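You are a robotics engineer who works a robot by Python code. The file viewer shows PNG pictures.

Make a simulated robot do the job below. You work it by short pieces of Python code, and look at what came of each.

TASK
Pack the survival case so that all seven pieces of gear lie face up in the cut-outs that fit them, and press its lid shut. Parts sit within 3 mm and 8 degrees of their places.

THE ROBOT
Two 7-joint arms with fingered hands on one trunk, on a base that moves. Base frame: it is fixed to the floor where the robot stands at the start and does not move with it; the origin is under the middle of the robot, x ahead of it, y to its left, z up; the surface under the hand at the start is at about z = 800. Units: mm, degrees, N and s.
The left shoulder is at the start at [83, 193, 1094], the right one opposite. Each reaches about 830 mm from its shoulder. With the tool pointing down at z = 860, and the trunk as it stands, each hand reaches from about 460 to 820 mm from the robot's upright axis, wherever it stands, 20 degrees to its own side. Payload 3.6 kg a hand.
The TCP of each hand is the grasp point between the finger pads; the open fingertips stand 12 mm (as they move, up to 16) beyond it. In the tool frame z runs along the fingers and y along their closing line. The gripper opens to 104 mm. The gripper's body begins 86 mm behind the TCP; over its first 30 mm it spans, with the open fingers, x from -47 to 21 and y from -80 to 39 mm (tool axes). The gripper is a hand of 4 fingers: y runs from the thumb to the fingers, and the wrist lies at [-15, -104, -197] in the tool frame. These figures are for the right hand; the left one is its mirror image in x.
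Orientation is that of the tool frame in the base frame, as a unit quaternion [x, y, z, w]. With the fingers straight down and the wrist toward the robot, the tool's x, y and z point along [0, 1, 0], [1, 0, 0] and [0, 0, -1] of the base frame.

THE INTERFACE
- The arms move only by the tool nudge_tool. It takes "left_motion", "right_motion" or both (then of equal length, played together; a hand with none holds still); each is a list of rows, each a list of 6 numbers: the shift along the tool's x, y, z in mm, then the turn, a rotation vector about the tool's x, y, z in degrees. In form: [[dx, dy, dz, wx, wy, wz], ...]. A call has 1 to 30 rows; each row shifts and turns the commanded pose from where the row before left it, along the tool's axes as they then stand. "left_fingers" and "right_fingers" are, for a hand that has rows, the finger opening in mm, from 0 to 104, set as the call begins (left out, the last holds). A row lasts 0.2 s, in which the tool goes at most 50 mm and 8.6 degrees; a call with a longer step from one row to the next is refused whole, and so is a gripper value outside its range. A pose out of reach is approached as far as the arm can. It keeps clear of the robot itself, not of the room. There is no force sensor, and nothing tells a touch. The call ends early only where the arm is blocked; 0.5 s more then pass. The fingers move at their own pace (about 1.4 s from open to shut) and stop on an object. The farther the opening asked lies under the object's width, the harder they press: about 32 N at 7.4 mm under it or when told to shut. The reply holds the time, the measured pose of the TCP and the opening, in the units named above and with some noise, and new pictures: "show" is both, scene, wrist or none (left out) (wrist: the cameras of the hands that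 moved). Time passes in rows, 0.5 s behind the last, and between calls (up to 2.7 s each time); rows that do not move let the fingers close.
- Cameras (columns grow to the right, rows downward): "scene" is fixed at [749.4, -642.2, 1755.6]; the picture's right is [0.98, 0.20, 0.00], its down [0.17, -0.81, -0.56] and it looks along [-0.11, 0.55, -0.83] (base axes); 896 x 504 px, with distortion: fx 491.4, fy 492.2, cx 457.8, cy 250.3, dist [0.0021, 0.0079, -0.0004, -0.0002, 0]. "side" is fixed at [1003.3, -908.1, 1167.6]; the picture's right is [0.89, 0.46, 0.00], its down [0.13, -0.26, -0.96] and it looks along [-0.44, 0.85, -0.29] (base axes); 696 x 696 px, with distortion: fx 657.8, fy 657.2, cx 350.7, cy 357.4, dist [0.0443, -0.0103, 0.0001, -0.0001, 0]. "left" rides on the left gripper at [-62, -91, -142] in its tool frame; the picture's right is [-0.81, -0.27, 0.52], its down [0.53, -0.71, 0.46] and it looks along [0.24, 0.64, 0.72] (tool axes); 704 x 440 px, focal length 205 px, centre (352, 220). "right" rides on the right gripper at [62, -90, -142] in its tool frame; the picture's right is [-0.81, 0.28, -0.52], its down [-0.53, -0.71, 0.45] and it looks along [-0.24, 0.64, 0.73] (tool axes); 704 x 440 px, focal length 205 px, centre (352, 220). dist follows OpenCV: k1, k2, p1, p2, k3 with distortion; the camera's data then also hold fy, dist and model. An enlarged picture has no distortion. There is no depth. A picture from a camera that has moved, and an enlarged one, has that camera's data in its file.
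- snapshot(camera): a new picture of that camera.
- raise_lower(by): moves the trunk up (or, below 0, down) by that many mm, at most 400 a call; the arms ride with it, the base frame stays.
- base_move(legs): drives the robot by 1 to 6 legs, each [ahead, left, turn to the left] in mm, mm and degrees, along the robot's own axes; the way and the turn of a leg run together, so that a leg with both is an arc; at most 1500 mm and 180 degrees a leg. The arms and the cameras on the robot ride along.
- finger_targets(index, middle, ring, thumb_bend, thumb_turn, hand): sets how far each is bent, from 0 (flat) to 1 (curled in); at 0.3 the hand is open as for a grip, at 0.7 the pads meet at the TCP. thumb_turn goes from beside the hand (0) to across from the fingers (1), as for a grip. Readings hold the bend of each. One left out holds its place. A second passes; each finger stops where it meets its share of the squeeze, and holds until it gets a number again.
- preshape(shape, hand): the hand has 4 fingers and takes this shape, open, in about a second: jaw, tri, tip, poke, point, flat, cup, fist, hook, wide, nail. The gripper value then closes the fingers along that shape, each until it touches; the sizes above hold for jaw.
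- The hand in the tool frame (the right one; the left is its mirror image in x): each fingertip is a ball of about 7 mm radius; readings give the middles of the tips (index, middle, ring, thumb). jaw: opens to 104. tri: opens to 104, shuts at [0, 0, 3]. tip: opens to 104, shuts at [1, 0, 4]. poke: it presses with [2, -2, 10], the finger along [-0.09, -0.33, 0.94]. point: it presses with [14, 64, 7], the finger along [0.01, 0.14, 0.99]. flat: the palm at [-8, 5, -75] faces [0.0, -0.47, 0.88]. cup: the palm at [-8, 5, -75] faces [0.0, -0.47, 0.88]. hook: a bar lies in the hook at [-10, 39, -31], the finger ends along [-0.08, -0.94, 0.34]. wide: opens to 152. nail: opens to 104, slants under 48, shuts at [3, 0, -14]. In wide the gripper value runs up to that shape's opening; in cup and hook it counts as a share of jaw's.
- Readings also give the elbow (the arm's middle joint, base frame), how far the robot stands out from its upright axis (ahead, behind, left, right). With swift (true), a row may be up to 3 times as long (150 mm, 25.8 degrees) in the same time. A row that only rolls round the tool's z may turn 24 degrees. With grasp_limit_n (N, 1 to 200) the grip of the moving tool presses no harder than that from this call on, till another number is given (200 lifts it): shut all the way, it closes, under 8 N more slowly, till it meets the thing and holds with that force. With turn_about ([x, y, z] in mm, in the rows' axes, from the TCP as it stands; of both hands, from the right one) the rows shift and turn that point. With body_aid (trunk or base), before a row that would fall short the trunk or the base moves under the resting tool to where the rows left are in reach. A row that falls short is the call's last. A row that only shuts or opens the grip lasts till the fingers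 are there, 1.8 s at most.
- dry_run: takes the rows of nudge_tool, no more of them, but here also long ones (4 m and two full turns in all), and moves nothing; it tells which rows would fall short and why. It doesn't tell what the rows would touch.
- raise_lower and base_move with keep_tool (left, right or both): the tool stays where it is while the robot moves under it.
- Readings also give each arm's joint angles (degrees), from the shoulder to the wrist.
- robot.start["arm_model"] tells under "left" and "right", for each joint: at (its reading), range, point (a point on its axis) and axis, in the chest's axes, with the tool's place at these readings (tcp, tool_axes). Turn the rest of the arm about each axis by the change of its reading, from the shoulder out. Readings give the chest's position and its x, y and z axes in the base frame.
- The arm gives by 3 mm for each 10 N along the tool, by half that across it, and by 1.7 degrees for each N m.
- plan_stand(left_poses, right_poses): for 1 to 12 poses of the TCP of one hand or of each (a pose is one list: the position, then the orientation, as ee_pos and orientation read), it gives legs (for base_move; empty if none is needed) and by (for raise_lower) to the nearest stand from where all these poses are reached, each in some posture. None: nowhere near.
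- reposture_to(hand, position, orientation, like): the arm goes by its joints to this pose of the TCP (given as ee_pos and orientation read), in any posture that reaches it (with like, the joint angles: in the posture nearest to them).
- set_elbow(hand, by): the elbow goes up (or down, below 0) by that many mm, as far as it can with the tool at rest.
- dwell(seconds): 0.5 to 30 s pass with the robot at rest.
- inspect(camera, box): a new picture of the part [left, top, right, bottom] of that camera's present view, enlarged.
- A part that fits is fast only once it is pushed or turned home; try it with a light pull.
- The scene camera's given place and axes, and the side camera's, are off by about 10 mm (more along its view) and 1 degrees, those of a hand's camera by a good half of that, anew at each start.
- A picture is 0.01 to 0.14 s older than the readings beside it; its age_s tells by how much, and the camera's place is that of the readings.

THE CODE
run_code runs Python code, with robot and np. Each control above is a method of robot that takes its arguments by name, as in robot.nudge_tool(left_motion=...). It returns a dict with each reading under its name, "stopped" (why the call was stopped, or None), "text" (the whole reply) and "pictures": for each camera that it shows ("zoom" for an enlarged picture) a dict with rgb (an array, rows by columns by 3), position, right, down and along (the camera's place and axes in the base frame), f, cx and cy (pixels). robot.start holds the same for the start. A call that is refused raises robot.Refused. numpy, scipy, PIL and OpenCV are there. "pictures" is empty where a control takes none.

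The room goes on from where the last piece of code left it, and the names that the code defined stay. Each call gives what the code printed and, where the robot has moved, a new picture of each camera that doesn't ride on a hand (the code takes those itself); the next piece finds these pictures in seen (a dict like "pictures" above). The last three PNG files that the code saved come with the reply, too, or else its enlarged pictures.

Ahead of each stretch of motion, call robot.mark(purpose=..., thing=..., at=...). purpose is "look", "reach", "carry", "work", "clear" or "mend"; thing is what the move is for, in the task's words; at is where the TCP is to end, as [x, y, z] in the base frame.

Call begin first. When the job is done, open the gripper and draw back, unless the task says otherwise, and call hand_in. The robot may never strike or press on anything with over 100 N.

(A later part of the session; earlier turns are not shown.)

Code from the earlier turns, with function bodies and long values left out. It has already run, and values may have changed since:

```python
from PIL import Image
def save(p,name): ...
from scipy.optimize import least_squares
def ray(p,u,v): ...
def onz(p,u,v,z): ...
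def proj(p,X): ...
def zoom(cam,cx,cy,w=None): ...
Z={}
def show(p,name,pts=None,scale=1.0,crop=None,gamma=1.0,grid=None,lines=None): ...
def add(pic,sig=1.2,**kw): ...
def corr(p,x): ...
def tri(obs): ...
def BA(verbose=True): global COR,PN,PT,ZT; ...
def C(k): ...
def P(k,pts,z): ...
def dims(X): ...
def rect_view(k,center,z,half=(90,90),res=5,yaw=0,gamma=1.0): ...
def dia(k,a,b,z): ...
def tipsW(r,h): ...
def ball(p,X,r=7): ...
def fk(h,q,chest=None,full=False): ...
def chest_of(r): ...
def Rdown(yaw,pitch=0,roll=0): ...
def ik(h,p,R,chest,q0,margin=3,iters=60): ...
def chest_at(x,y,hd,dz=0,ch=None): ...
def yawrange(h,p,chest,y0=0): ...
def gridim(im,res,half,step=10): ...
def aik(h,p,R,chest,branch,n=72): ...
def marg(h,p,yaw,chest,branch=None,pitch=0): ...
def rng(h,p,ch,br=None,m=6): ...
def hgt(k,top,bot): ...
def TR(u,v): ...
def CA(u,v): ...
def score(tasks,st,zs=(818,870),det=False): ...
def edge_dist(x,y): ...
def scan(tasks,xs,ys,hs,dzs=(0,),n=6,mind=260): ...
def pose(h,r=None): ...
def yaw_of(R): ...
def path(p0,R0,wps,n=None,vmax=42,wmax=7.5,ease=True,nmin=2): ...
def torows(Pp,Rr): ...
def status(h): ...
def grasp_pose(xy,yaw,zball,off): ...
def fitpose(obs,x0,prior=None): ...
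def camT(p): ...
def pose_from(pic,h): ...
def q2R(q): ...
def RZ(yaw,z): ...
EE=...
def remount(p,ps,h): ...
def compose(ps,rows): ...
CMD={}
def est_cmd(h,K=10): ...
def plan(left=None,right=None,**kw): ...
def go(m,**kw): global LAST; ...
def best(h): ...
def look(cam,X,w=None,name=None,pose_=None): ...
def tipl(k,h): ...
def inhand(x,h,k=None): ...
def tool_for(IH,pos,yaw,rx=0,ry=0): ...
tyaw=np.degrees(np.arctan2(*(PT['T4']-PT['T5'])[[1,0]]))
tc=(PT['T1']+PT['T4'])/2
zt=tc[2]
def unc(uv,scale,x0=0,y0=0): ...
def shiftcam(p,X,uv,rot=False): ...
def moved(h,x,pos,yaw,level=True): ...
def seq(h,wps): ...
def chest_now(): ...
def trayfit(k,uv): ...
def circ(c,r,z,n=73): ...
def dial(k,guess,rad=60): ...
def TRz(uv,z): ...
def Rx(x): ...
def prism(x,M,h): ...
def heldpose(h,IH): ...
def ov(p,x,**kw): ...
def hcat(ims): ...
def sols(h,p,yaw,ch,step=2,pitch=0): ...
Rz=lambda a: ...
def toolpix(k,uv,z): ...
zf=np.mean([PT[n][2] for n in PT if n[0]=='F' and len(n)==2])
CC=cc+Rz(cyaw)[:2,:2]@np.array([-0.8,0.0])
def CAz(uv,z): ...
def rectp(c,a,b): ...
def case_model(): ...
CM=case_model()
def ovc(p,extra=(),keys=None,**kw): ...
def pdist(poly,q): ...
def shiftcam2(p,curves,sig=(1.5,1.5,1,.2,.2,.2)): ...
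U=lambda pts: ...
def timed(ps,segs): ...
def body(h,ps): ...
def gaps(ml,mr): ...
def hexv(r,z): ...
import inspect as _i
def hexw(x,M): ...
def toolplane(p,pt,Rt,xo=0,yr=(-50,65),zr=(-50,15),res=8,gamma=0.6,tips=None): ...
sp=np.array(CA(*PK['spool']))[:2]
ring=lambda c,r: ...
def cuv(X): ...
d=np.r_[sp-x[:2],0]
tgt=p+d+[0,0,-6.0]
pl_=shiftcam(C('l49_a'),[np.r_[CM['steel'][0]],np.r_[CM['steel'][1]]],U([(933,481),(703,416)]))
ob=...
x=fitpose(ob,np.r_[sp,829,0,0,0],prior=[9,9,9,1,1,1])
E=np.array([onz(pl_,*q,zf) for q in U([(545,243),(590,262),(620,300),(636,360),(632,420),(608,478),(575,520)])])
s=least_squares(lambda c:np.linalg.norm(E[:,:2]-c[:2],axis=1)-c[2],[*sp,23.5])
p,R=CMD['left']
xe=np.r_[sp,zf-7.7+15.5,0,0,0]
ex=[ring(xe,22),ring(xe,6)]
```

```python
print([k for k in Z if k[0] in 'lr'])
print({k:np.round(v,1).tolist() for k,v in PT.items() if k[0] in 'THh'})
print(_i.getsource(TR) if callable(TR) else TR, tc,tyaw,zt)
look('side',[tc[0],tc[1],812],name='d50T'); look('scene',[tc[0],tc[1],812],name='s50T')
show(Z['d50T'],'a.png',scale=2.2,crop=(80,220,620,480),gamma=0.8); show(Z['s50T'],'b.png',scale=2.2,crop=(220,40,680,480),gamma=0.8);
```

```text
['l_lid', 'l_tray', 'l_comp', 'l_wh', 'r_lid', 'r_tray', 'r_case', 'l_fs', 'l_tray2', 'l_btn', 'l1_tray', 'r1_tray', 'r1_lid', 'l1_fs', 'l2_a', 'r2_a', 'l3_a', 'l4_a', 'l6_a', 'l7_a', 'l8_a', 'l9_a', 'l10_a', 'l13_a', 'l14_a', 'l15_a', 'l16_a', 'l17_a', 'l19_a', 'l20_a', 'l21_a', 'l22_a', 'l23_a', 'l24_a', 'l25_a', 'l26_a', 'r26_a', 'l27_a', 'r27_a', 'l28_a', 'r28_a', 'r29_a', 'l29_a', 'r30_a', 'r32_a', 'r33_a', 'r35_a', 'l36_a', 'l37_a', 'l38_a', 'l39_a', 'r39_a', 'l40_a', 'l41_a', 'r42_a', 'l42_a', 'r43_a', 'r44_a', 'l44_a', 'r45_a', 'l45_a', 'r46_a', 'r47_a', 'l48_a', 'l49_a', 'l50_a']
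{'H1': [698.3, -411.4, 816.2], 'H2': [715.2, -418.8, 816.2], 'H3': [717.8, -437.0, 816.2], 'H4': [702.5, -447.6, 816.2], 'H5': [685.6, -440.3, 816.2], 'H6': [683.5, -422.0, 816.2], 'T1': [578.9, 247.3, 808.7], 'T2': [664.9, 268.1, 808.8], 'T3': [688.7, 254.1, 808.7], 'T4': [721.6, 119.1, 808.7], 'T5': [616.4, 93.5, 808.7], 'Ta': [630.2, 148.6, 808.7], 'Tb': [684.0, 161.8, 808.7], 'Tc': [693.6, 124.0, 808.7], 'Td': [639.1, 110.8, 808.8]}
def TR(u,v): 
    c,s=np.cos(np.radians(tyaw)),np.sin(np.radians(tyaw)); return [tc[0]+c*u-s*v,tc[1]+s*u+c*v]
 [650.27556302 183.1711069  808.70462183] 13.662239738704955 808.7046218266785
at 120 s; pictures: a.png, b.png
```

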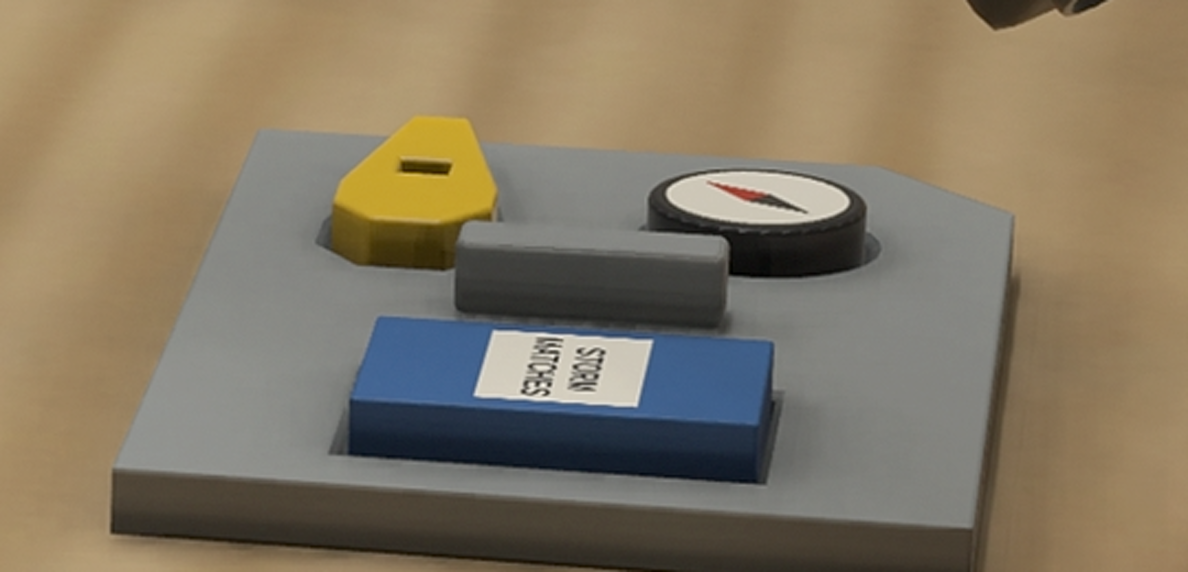

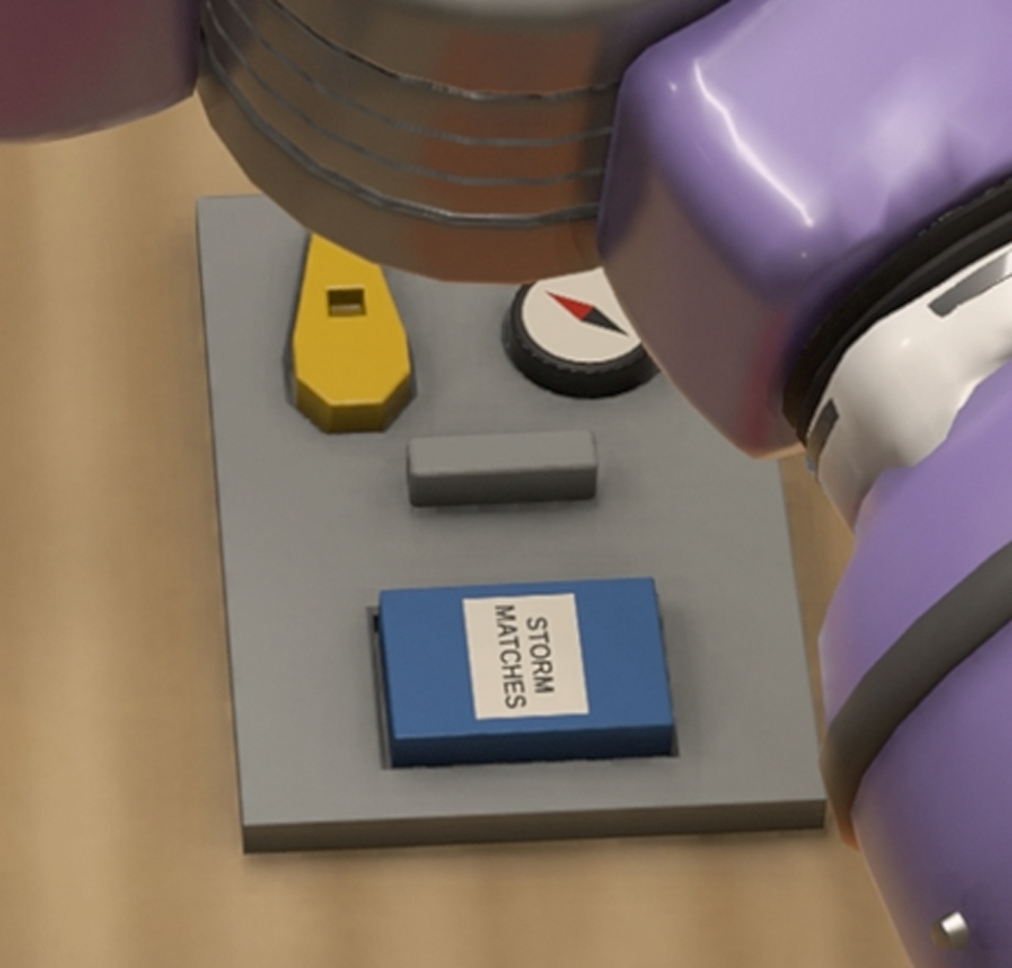

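```python
TM=np.array([[-54.2,79.5,0],[34.2,79.5,0],[54.2,59.5,0],[54.2,-79.5,0],[-54.2,-79.5,0]])
c,s=np.cos(np.radians(tyaw)),np.sin(np.radians(tyaw))
print('old local',np.array([[(PT[k][:2]-tc[:2])@[c,s],(PT[k][:2]-tc[:2])@[-s,c]] for k in ['T1','T2','T3','T4','T5','Ta','Tb','Tc','Td']]).round(2))
us=lambda q:unc(q,2.2,220,40); ud=lambda q:unc(q,2.2,80,220)
xt=fitpose([(C('s50T'),TM[[0,4,3]],us([(196,198),(243,826),(824,799)])),(C('d50T'),TM,ud([(259,129),(878,167),(1014,214),(972,528),(112,468)]))],[650,181,808.7,0,0,13.6],prior=[5,5,.1,.05,.05,5])
def box(x,c,hu,hv,z0,z1):
    M=np.array([[-hu,-hv],[hu,-hv],[hu,hv],[-hu,hv],[-hu,-hv]])+c
    return [np.c_[M,np.full(5,z)]@Rx(x).T+x[:3] for z in(z0,z1)]
ex=prism(xt,TM,8)+box(xt,[0,0],18,5,0,10)
show(C('d50T'),'a.png',scale=2.2,crop=(80,220,620,480),gamma=0.8,lines=[proj(C('d50T'),L) for L in ex]); show(C('s50T'),'b.png',scale=2.2,crop=(220,40,680,480),gamma=0.8,lines=[proj(C('s50T'),L) for L in ex]);
```

```text
old local [[-54.18  79.15]
 [ 34.29  79.12]
 [ 54.12  59.81]
 [ 54.18 -79.15]
 [-54.09 -79.15]
 [-27.64 -28.81]
 [ 27.69 -28.68]
 [ 28.12 -67.76]
 [-27.91 -67.65]]
fit [650.63 181.15 808.73  -0.01  -0.01  13.91] sd [0.14 0.28 0.09 0.04 0.05 0.08] maxres 1.18
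at 120 s; pictures: a.png, b.png
```

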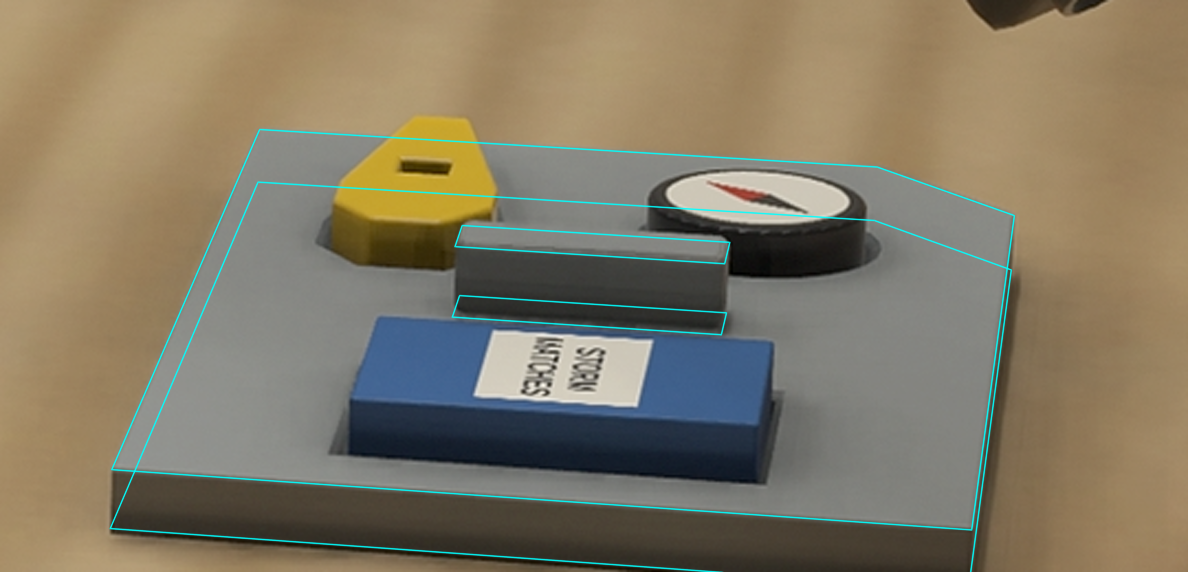

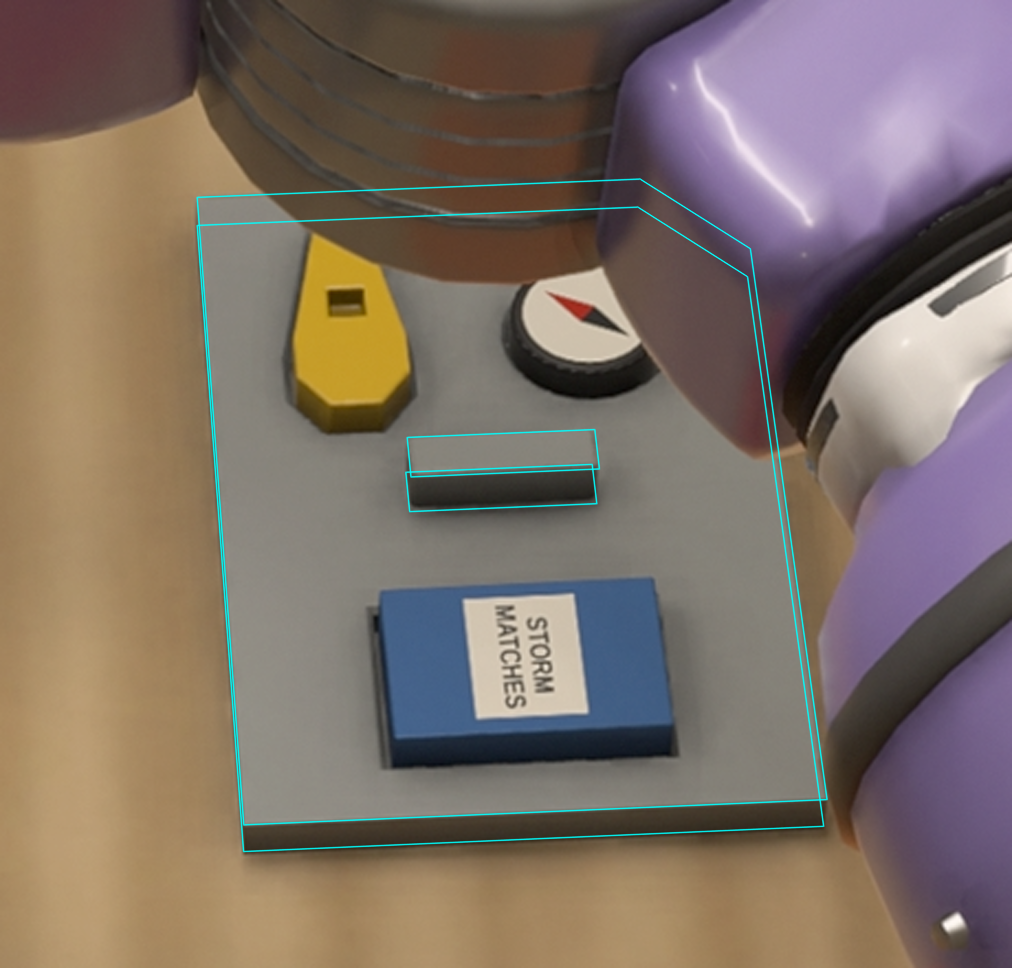

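```python
tc=np.array([xt[0],xt[1],808.73]); tyaw=xt[5]
def tuv(X): X=np.atleast_2d(X); c,s=np.cos(np.radians(tyaw)),np.sin(np.radians(tyaw)); d=X[:,:2]-tc[:2]; return np.c_[d@[c,s],d@[-s,c],X[:,2]]
comp=tri([(C('s50T'),*us((585,314))),(C('d50T'),*ud((757,197)))]); print('compass',tuv(comp).round(1))
w=tri([(C('s50T'),*us((409,374))),(C('d50T'),*ud((497,206)))]); print('whistle',tuv(w).round(1))
w=tri([(C('s50T'),*us((383,402))),(C('d50T'),*ud((452,222)))]); print('whistle',tuv(w).round(1))
m=tri([(C('s50T'),*us((654,578))),(C('d50T'),*ud((773,341)))]); print('match',tuv(m).round(1))
m=tri([(C('s50T'),*us((380,591))),(C('d50T'),*ud((378,317)))]); print('match',tuv(m).round(1))
h=tri([(C('s50T'),*us((502,453))),(C('d50T'),*ud((592,241)))]); print('handle top',tuv(h).round(1))
pl,Rl=CMD['left']
Rt_=Rdown(tyaw-90,-1.2)
g=np.r_[TR(-1.5,0),812.3+8.1]
m1=timed(CMD['left'],[([(pl+[-0.5,-0.5,9],Rl)],1,False),([(pl+[-2,0,55],Rl)],2,False)])
A=compose(CMD['left'],m1)
m2=torows(*path(*A,[(A[0]*0.85+np.r_[g[:2],880]*0.15+[0,0,6],Rdown(-46,-1.2)),(g+[12,-24,62],Rt_),(g+[0,0,20],Rt_)]))
print(len(m2),np.linalg.norm(np.array(m2)[:,:3],axis=1).round(0))
print(robot.dry_run(left_motion=m1+m2)['text'])
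print(marg('left',g,tyaw-90,chest_now()), marg('left',np.r_[CC[:2],842],-85,chest_now()))
```

```text
compass [[ 19.5  37.8 815.5]]
whistle [[-15.5  23.8 815.9]]
whistle [[-21.   17.6 815.1]]
match [[ 26.2 -30.8 816.4]]
match [[-25.5 -30.9 816.2]]
handle top [[ -0.1  -0.5 819.3]]
15 [19. 35. 37. 40. 43. 44. 45. 44. 42. 39. 35. 30. 24. 29. 15.]
every row is in reach
left fingertips at the last pose, as now bent (base frame): [[656.0, 153.0, 837.0], [656.0, 188.0, 896.0], [672.0, 193.0, 903.0], [640.0, 212.0, 837.0]]
40.16115240787562 6.723579628743323
at 120 s; pictures: scene, side
```

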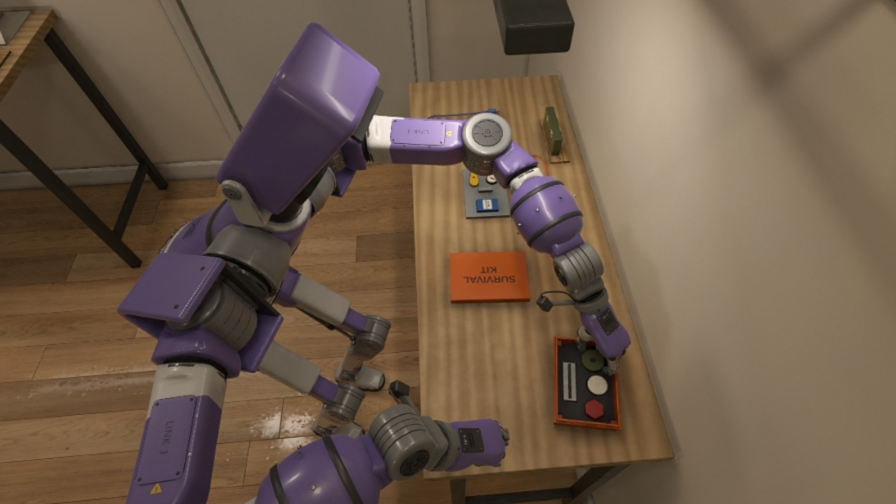

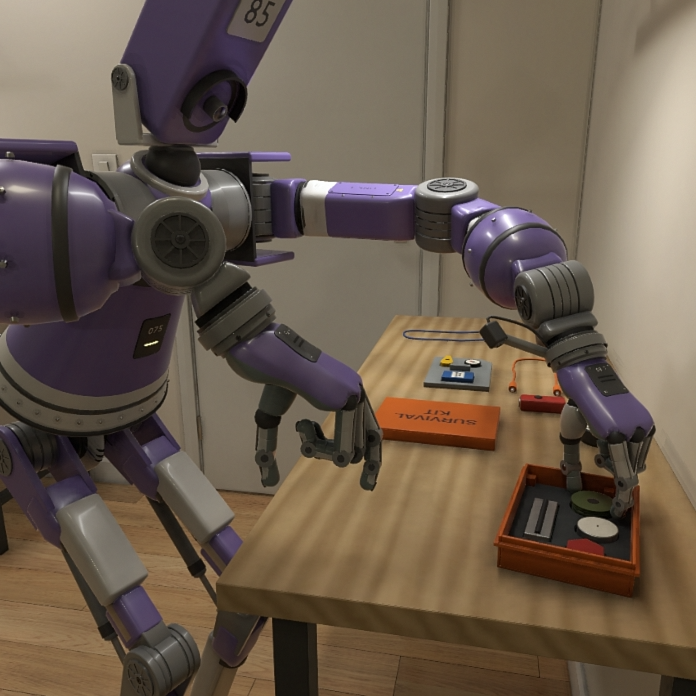

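```python
robot.mark(purpose='clear',thing='spool of line',at=A[0].round(1).tolist())
go({'left_motion':m1})
robot.mark(purpose='reach',thing='tray',at=g.round(1).tolist())
LAST=robot.preshape(shape='tri',hand='left')
print(LAST['left_fingertips'],LAST['left_opening'],LAST['left_bend'])
look('side',np.r_[CC[:2],822],w=150,name='d51'); look('scene',np.r_[CC[:2],822],w=190,name='s51'); look('left',np.r_[CC[:2],815],w=330,name='l51_a')
show(Z['d51'],'a.png',scale=1.4,gamma=0.7); show(Z['s51'],'b.png',scale=1.4,gamma=0.7); show(Z['l51_a'],'c.png',scale=1.5,gamma=0.7);
```

```text
t 120.6 stopped None rows [3]
left pos [ 933.4 -227.8  881.4] err [-1.1 -0.8  1.2] rot err [ 0.07 -0.02  0.29] yaw -38.7 open 48.0 
  tips [[0.5, 30.9, 3.9], [8.8, -4.1, -48.4], [24.8, -7.5, -55.4], [0.3, -32.1, 2.8]] q [128.7, 22.0, -104.5, 70.7, 87.3, -43.4, 19.1] elbow [660.2, 57.1, 1117.3]
[[-8.5, 58.3, 3.0], [9.5, 54.9, 4.3], [24.8, -7.5, -55.4], [0.4, -59.4, 1.4]] 93.4 [0.31, 0.34, 0.95, 0.34, 0.98]
at 122 s; pictures: scene, side, a.png, b.png, c.png
```

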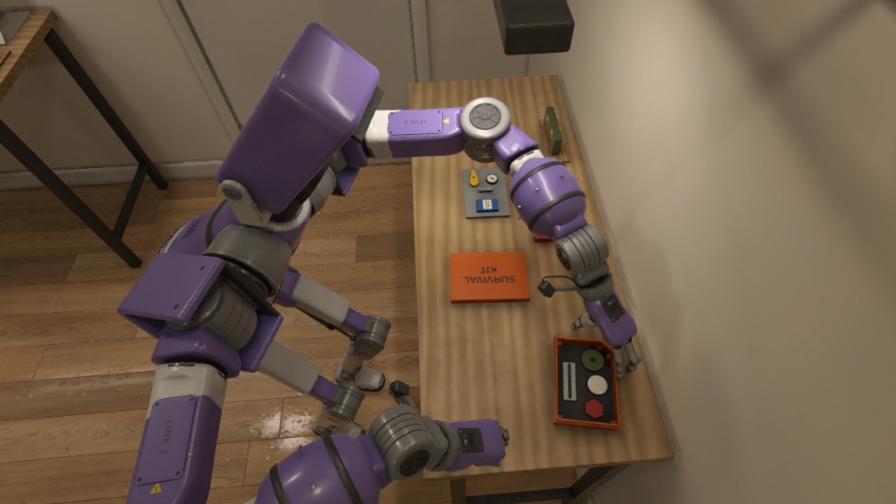

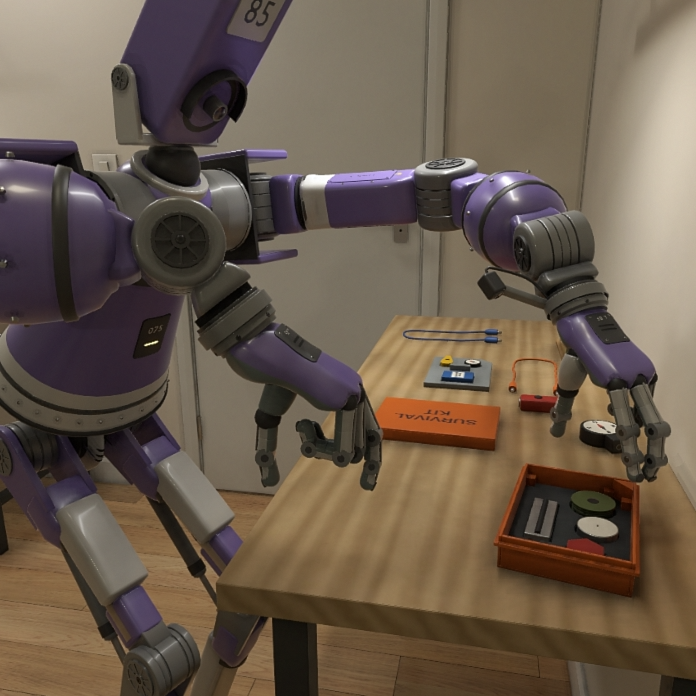

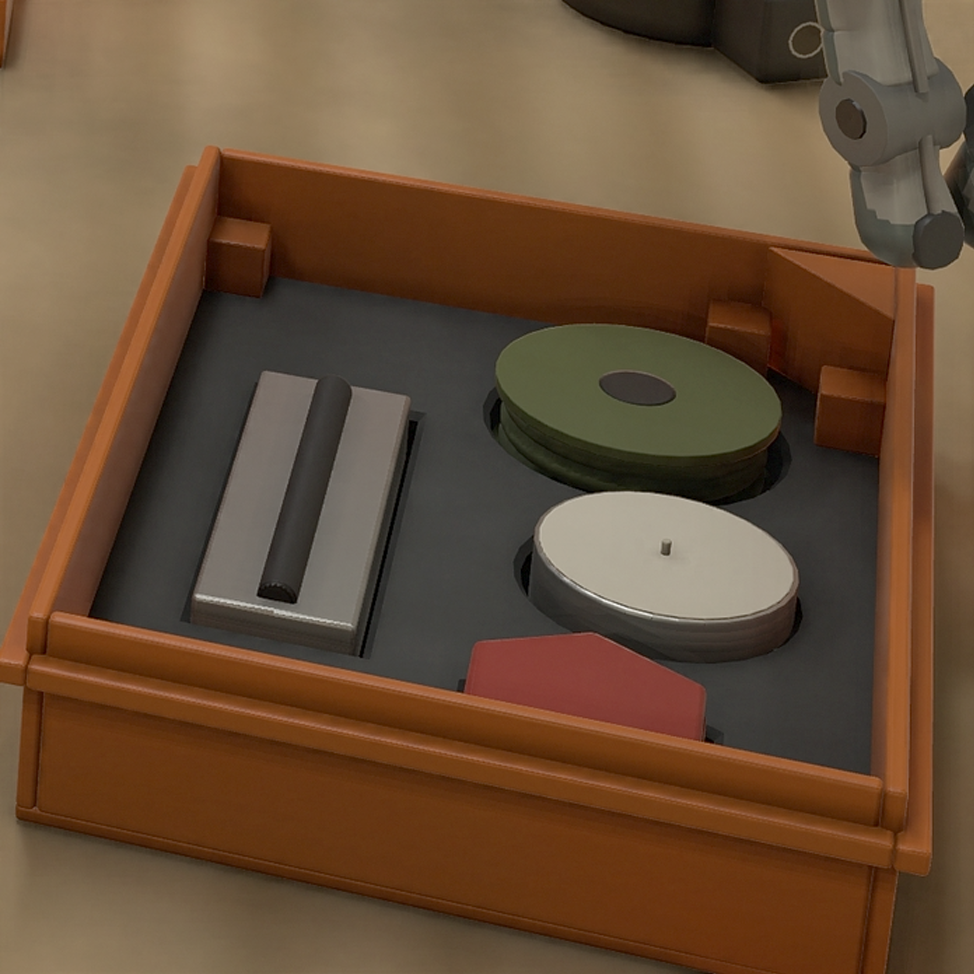

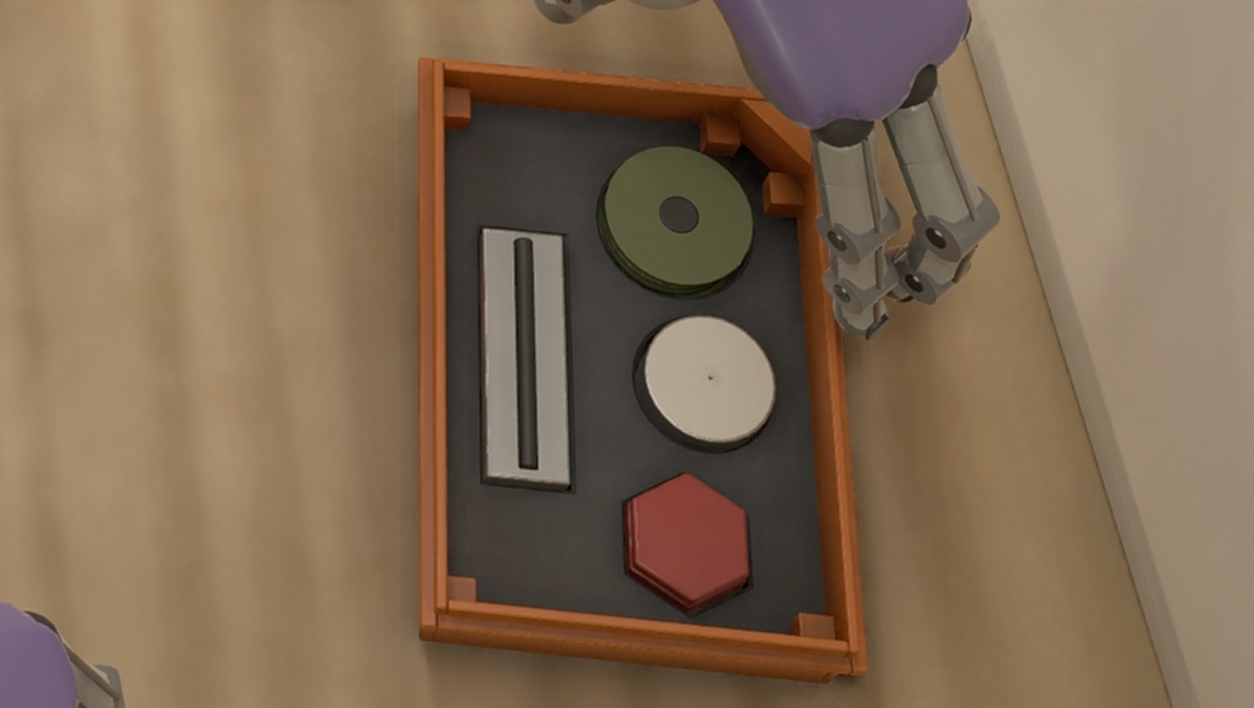

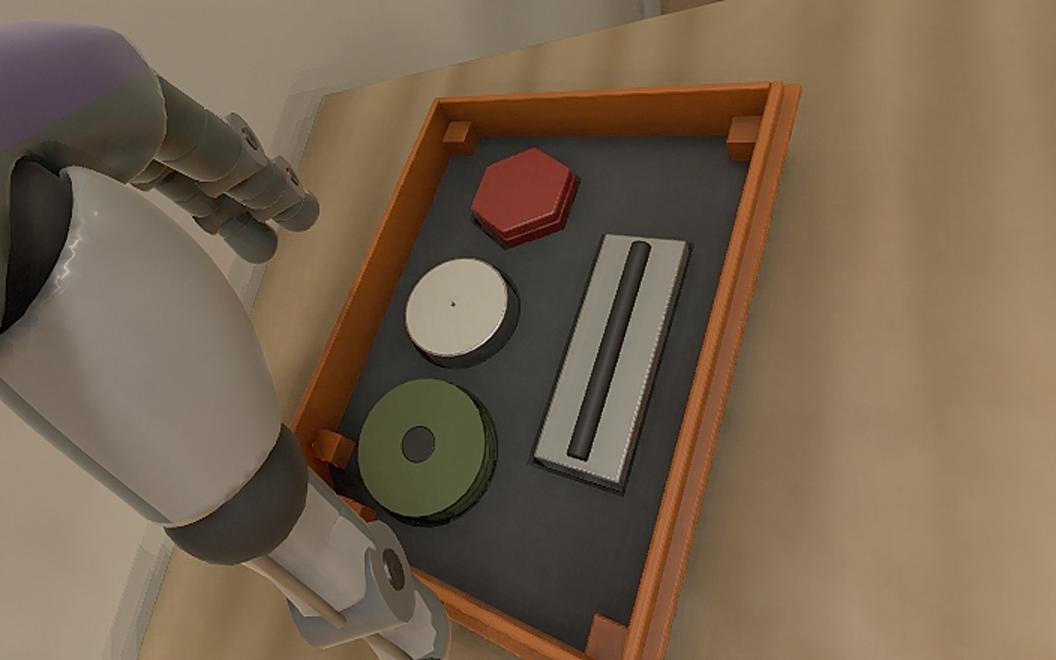

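```python
A=CMD['left']
g=np.r_[TR(0,0),812.3+8.1]
m2=torows(*path(*A,[(A[0]*0.85+np.r_[g[:2],880]*0.15+[0,0,6],Rdown(-46,-1.2)),(g+[12,-24,62],Rt_),(g+[0,0,15],Rt_)]))
robot.mark(purpose='reach',thing='tray',at=g.round(1).tolist())
go({'left_motion':m2},left_fingers=20)
look('side',np.r_[tc[:2],822],name='d52'); look('scene',np.r_[tc[:2],822],name='s52'); look('left',np.r_[tc[:2],815],w=200,name='l52_a')
ex=prism(xt,TM,8.5)+box(xt,[0,0],18,5,0,10.5)
tp=tipl('left') if False else []
show(C('d52'),'a.png',scale=2.2,crop=(80,160,620,500),gamma=0.8); show(C('s52'),'b.png',scale=2.2,crop=(220,40,680,480),gamma=0.8); show(C('l52_a'),'c.png',scale=1.5,gamma=0.8,lines=[proj(C('l52_a'),L) for L in ex]);
```

```text
t 125.6 stopped None rows [15]
left pos [650.1 185.  836.3] err [-0.5  3.9  0.9] rot err [-0.06 -0.1  -0.24] yaw -76.3 open 20.4 
  tips [[-9.4, 16.6, 4.3], [8.6, 18.4, 3.3], [25.3, -6.5, -55.4], [0.2, -17.7, 2.8]] q [123.9, 99.7, -102.1, 102.7, 125.7, -67.9, -79.6] elbow [356.0, 303.6, 1085.0]
at 126 s; pictures: scene, side, a.png, b.png, c.png
```

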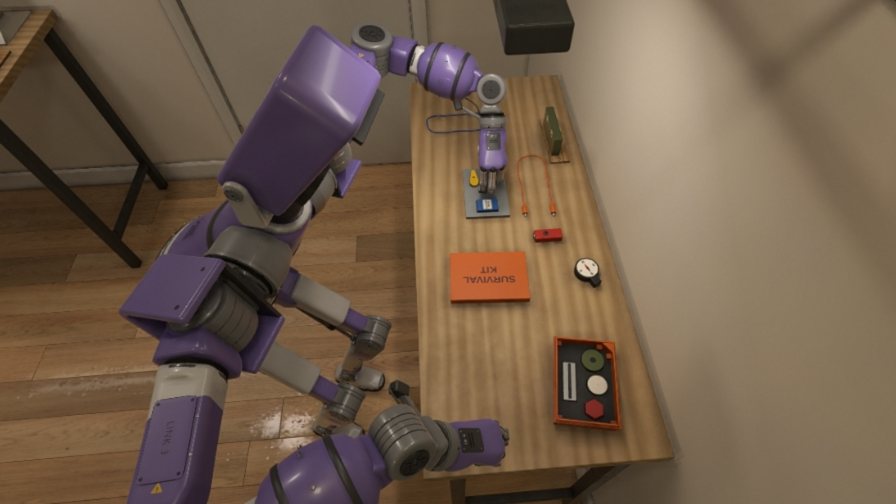

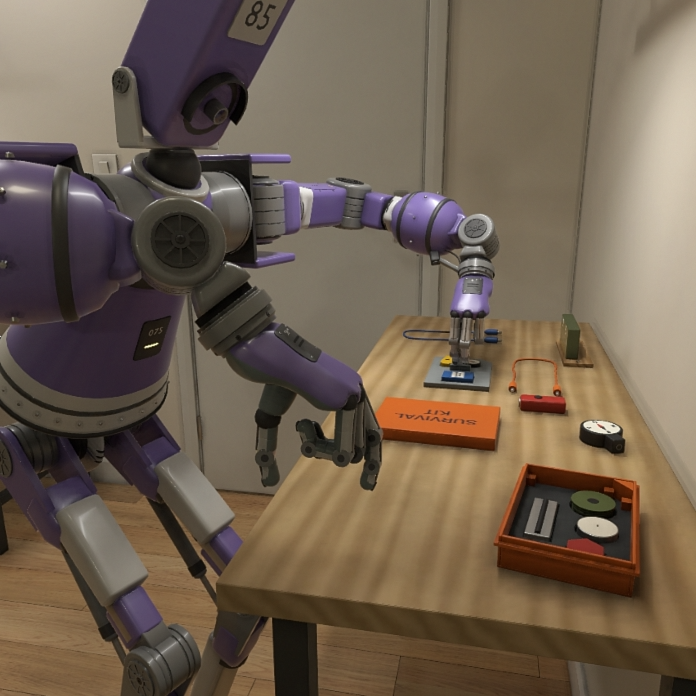

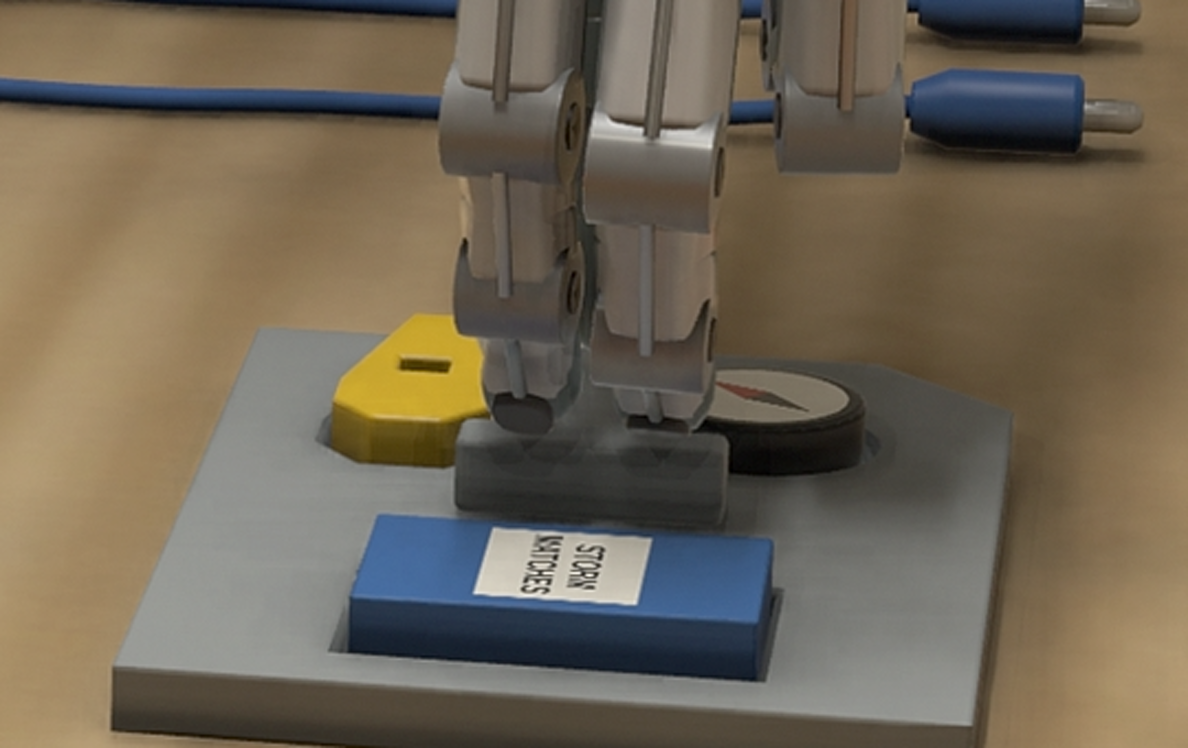

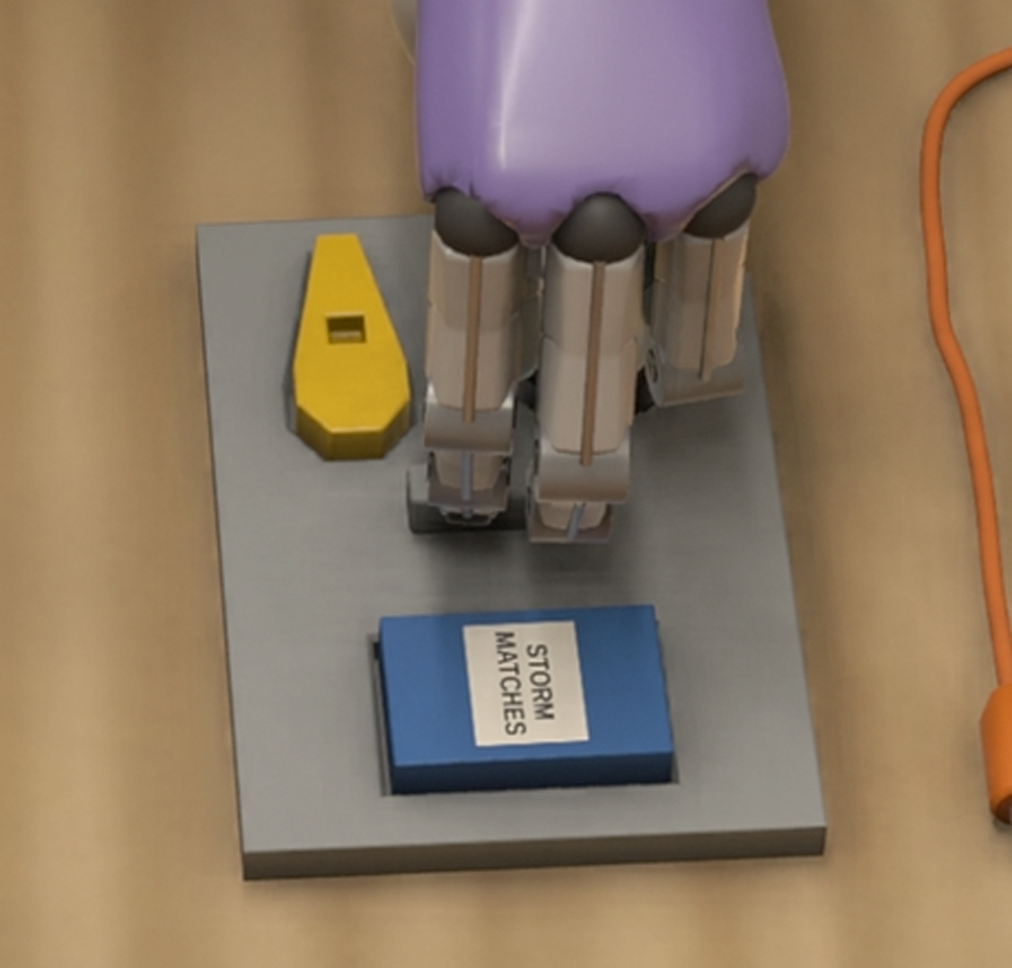

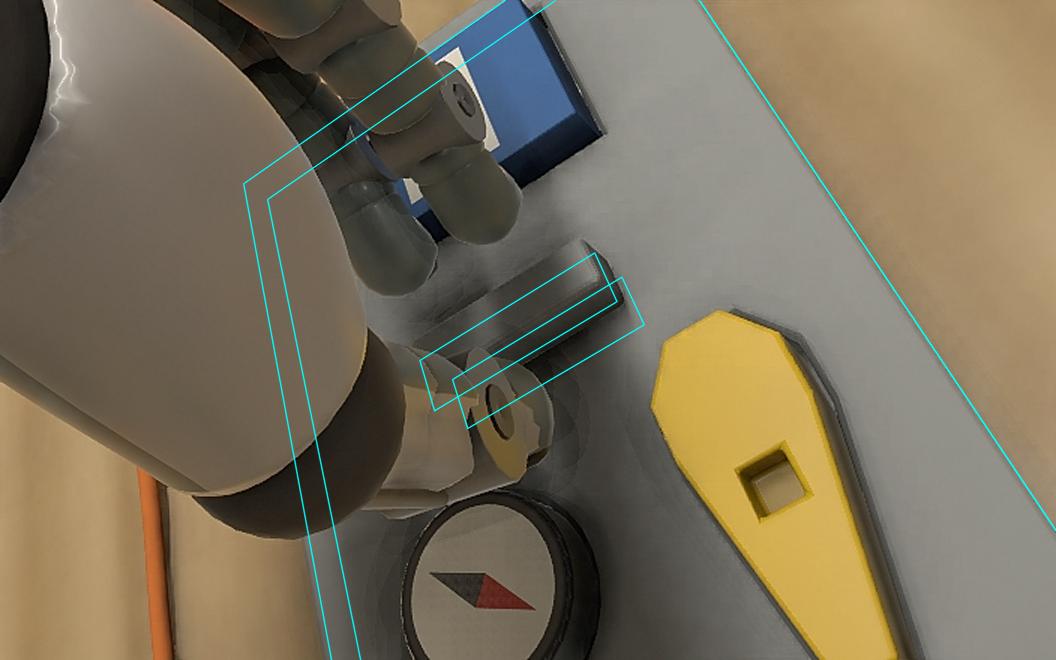

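```python
T3=lambda u,v,z:np.r_[TR(u,v),z]
k='l52_a'
Xs=[comp,T3(-15.5,23.8,815.7),T3(-21,17.6,815.5),T3(-25.5,-30.9,816.3),T3(-18,-5,819.2),T3(-18,5,808.9)]
uv=U([(482,591),(652,405),(665,343),(583,113),(582,236),(626,304)])
def f(x): 
    q=corr(C(k),x); return np.concatenate([(proj(q,np.array(Xs))-uv).ravel(),x/np.array([6,6,4,.3,.3,.3])])
s=least_squares(f,np.zeros(6)); q=corr(C(k),s.x); print(s.x.round(2),(q['position']-C(k)['position']).round(2),s.fun.round(1))
# TCP from the camera
pt,Rt=EE[k]; p0=C(k)
M0=np.array([p0['right'],p0['down'],p0['along']]); M1=np.array([q['right'],q['down'],q['along']])
tcp=q['position']+M1.T@M0@(pt-p0['position']); print('true tcp',tcp.round(2),'uv',tuv(tcp).round(2),'cmd',CMD['left'][0].round(2),'used',pt)
show(q,'c.png',scale=1.5,gamma=0.8,lines=[proj(q,L) for L in ex]+[ball(q,X) for X in tcp+np.array(LAST['left_fingertips'])@Rt.T]);
```

```text
[ 1.1   2.92 -0.68  0.    0.07 -0.36] [-0.16  2.83 -1.47] [ 1.   0.6 -3.4 -3.7 -1.4  3.1 -3.1 -1.1  2.1 -0.6  5.   1.7  0.2  0.5 -0.2  0.   0.2 -1.2]
true tcp [649.89 185.92 834.19] uv [[  0.43   4.82 834.19]] cmd [650.64 181.15 835.41] used [650.36815998 183.07391985 835.85318018]
at 126 s; pictures: c.png
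```

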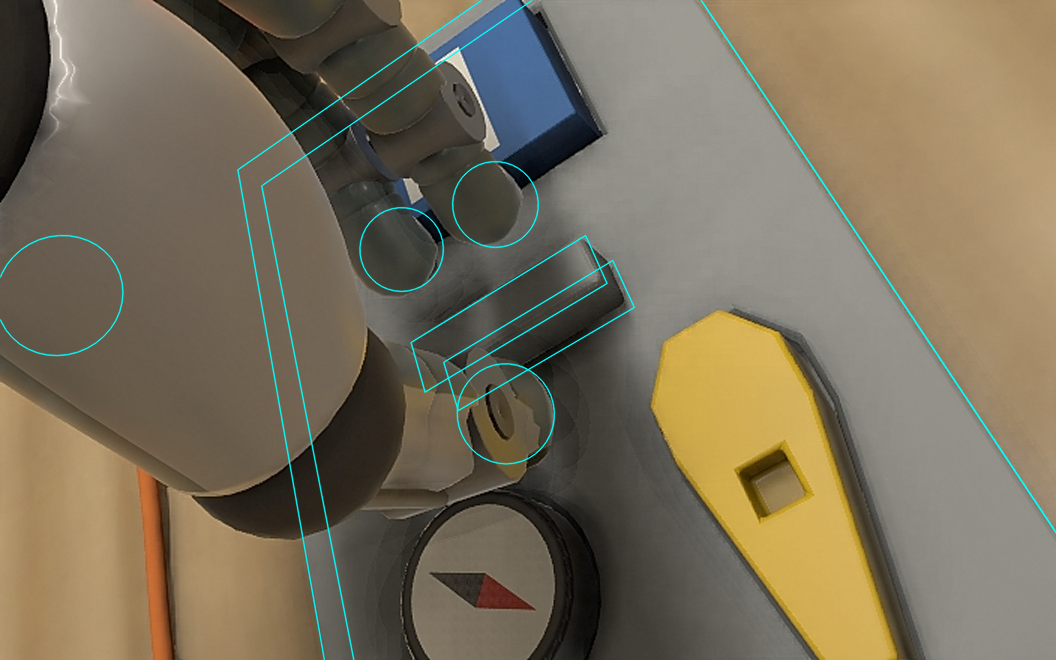

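```python
p,R=CMD['left']; vt=np.r_[-np.sin(np.radians(tyaw)),np.cos(np.radians(tyaw)),0]; ut=np.r_[vt[1],-vt[0],0]
go(seq('left',[(p-2.5*vt+[0,0,-3],R),(p-2.5*vt+[0,0,-10],R)]))
look('side',np.r_[tc[:2],822],name='d53'); look('scene',np.r_[tc[:2],822],name='s53'); look('left',np.r_[tc[:2],815],w=200,name='l53_a')
show(C('d53'),'a.png',scale=2.2,crop=(80,160,620,500),gamma=0.8); show(C('s53'),'b.png',scale=2.2,crop=(220,40,680,480),gamma=0.8); show(C('l53_a'),'c.png',scale=1.5,gamma=0.7);
```

```text
t 126.4 stopped None rows [2]
left pos [651.5 178.2 824.7] err [ 0.3 -0.5 -0.7] rot err [-0.06 -0.1  -0.13] yaw -76.2 open 20.4 
  tips [[-9.4, 16.6, 4.3], [8.6, 18.4, 3.3], [25.3, -6.5, -55.4], [0.2, -17.7, 2.8]] q [122.8, 99.2, -103.1, 103.5, 125.5, -65.5, -79.8] elbow [359.8, 307.1, 1083.3]
at 126 s; pictures: scene, side, a.png, b.png, c.png
```

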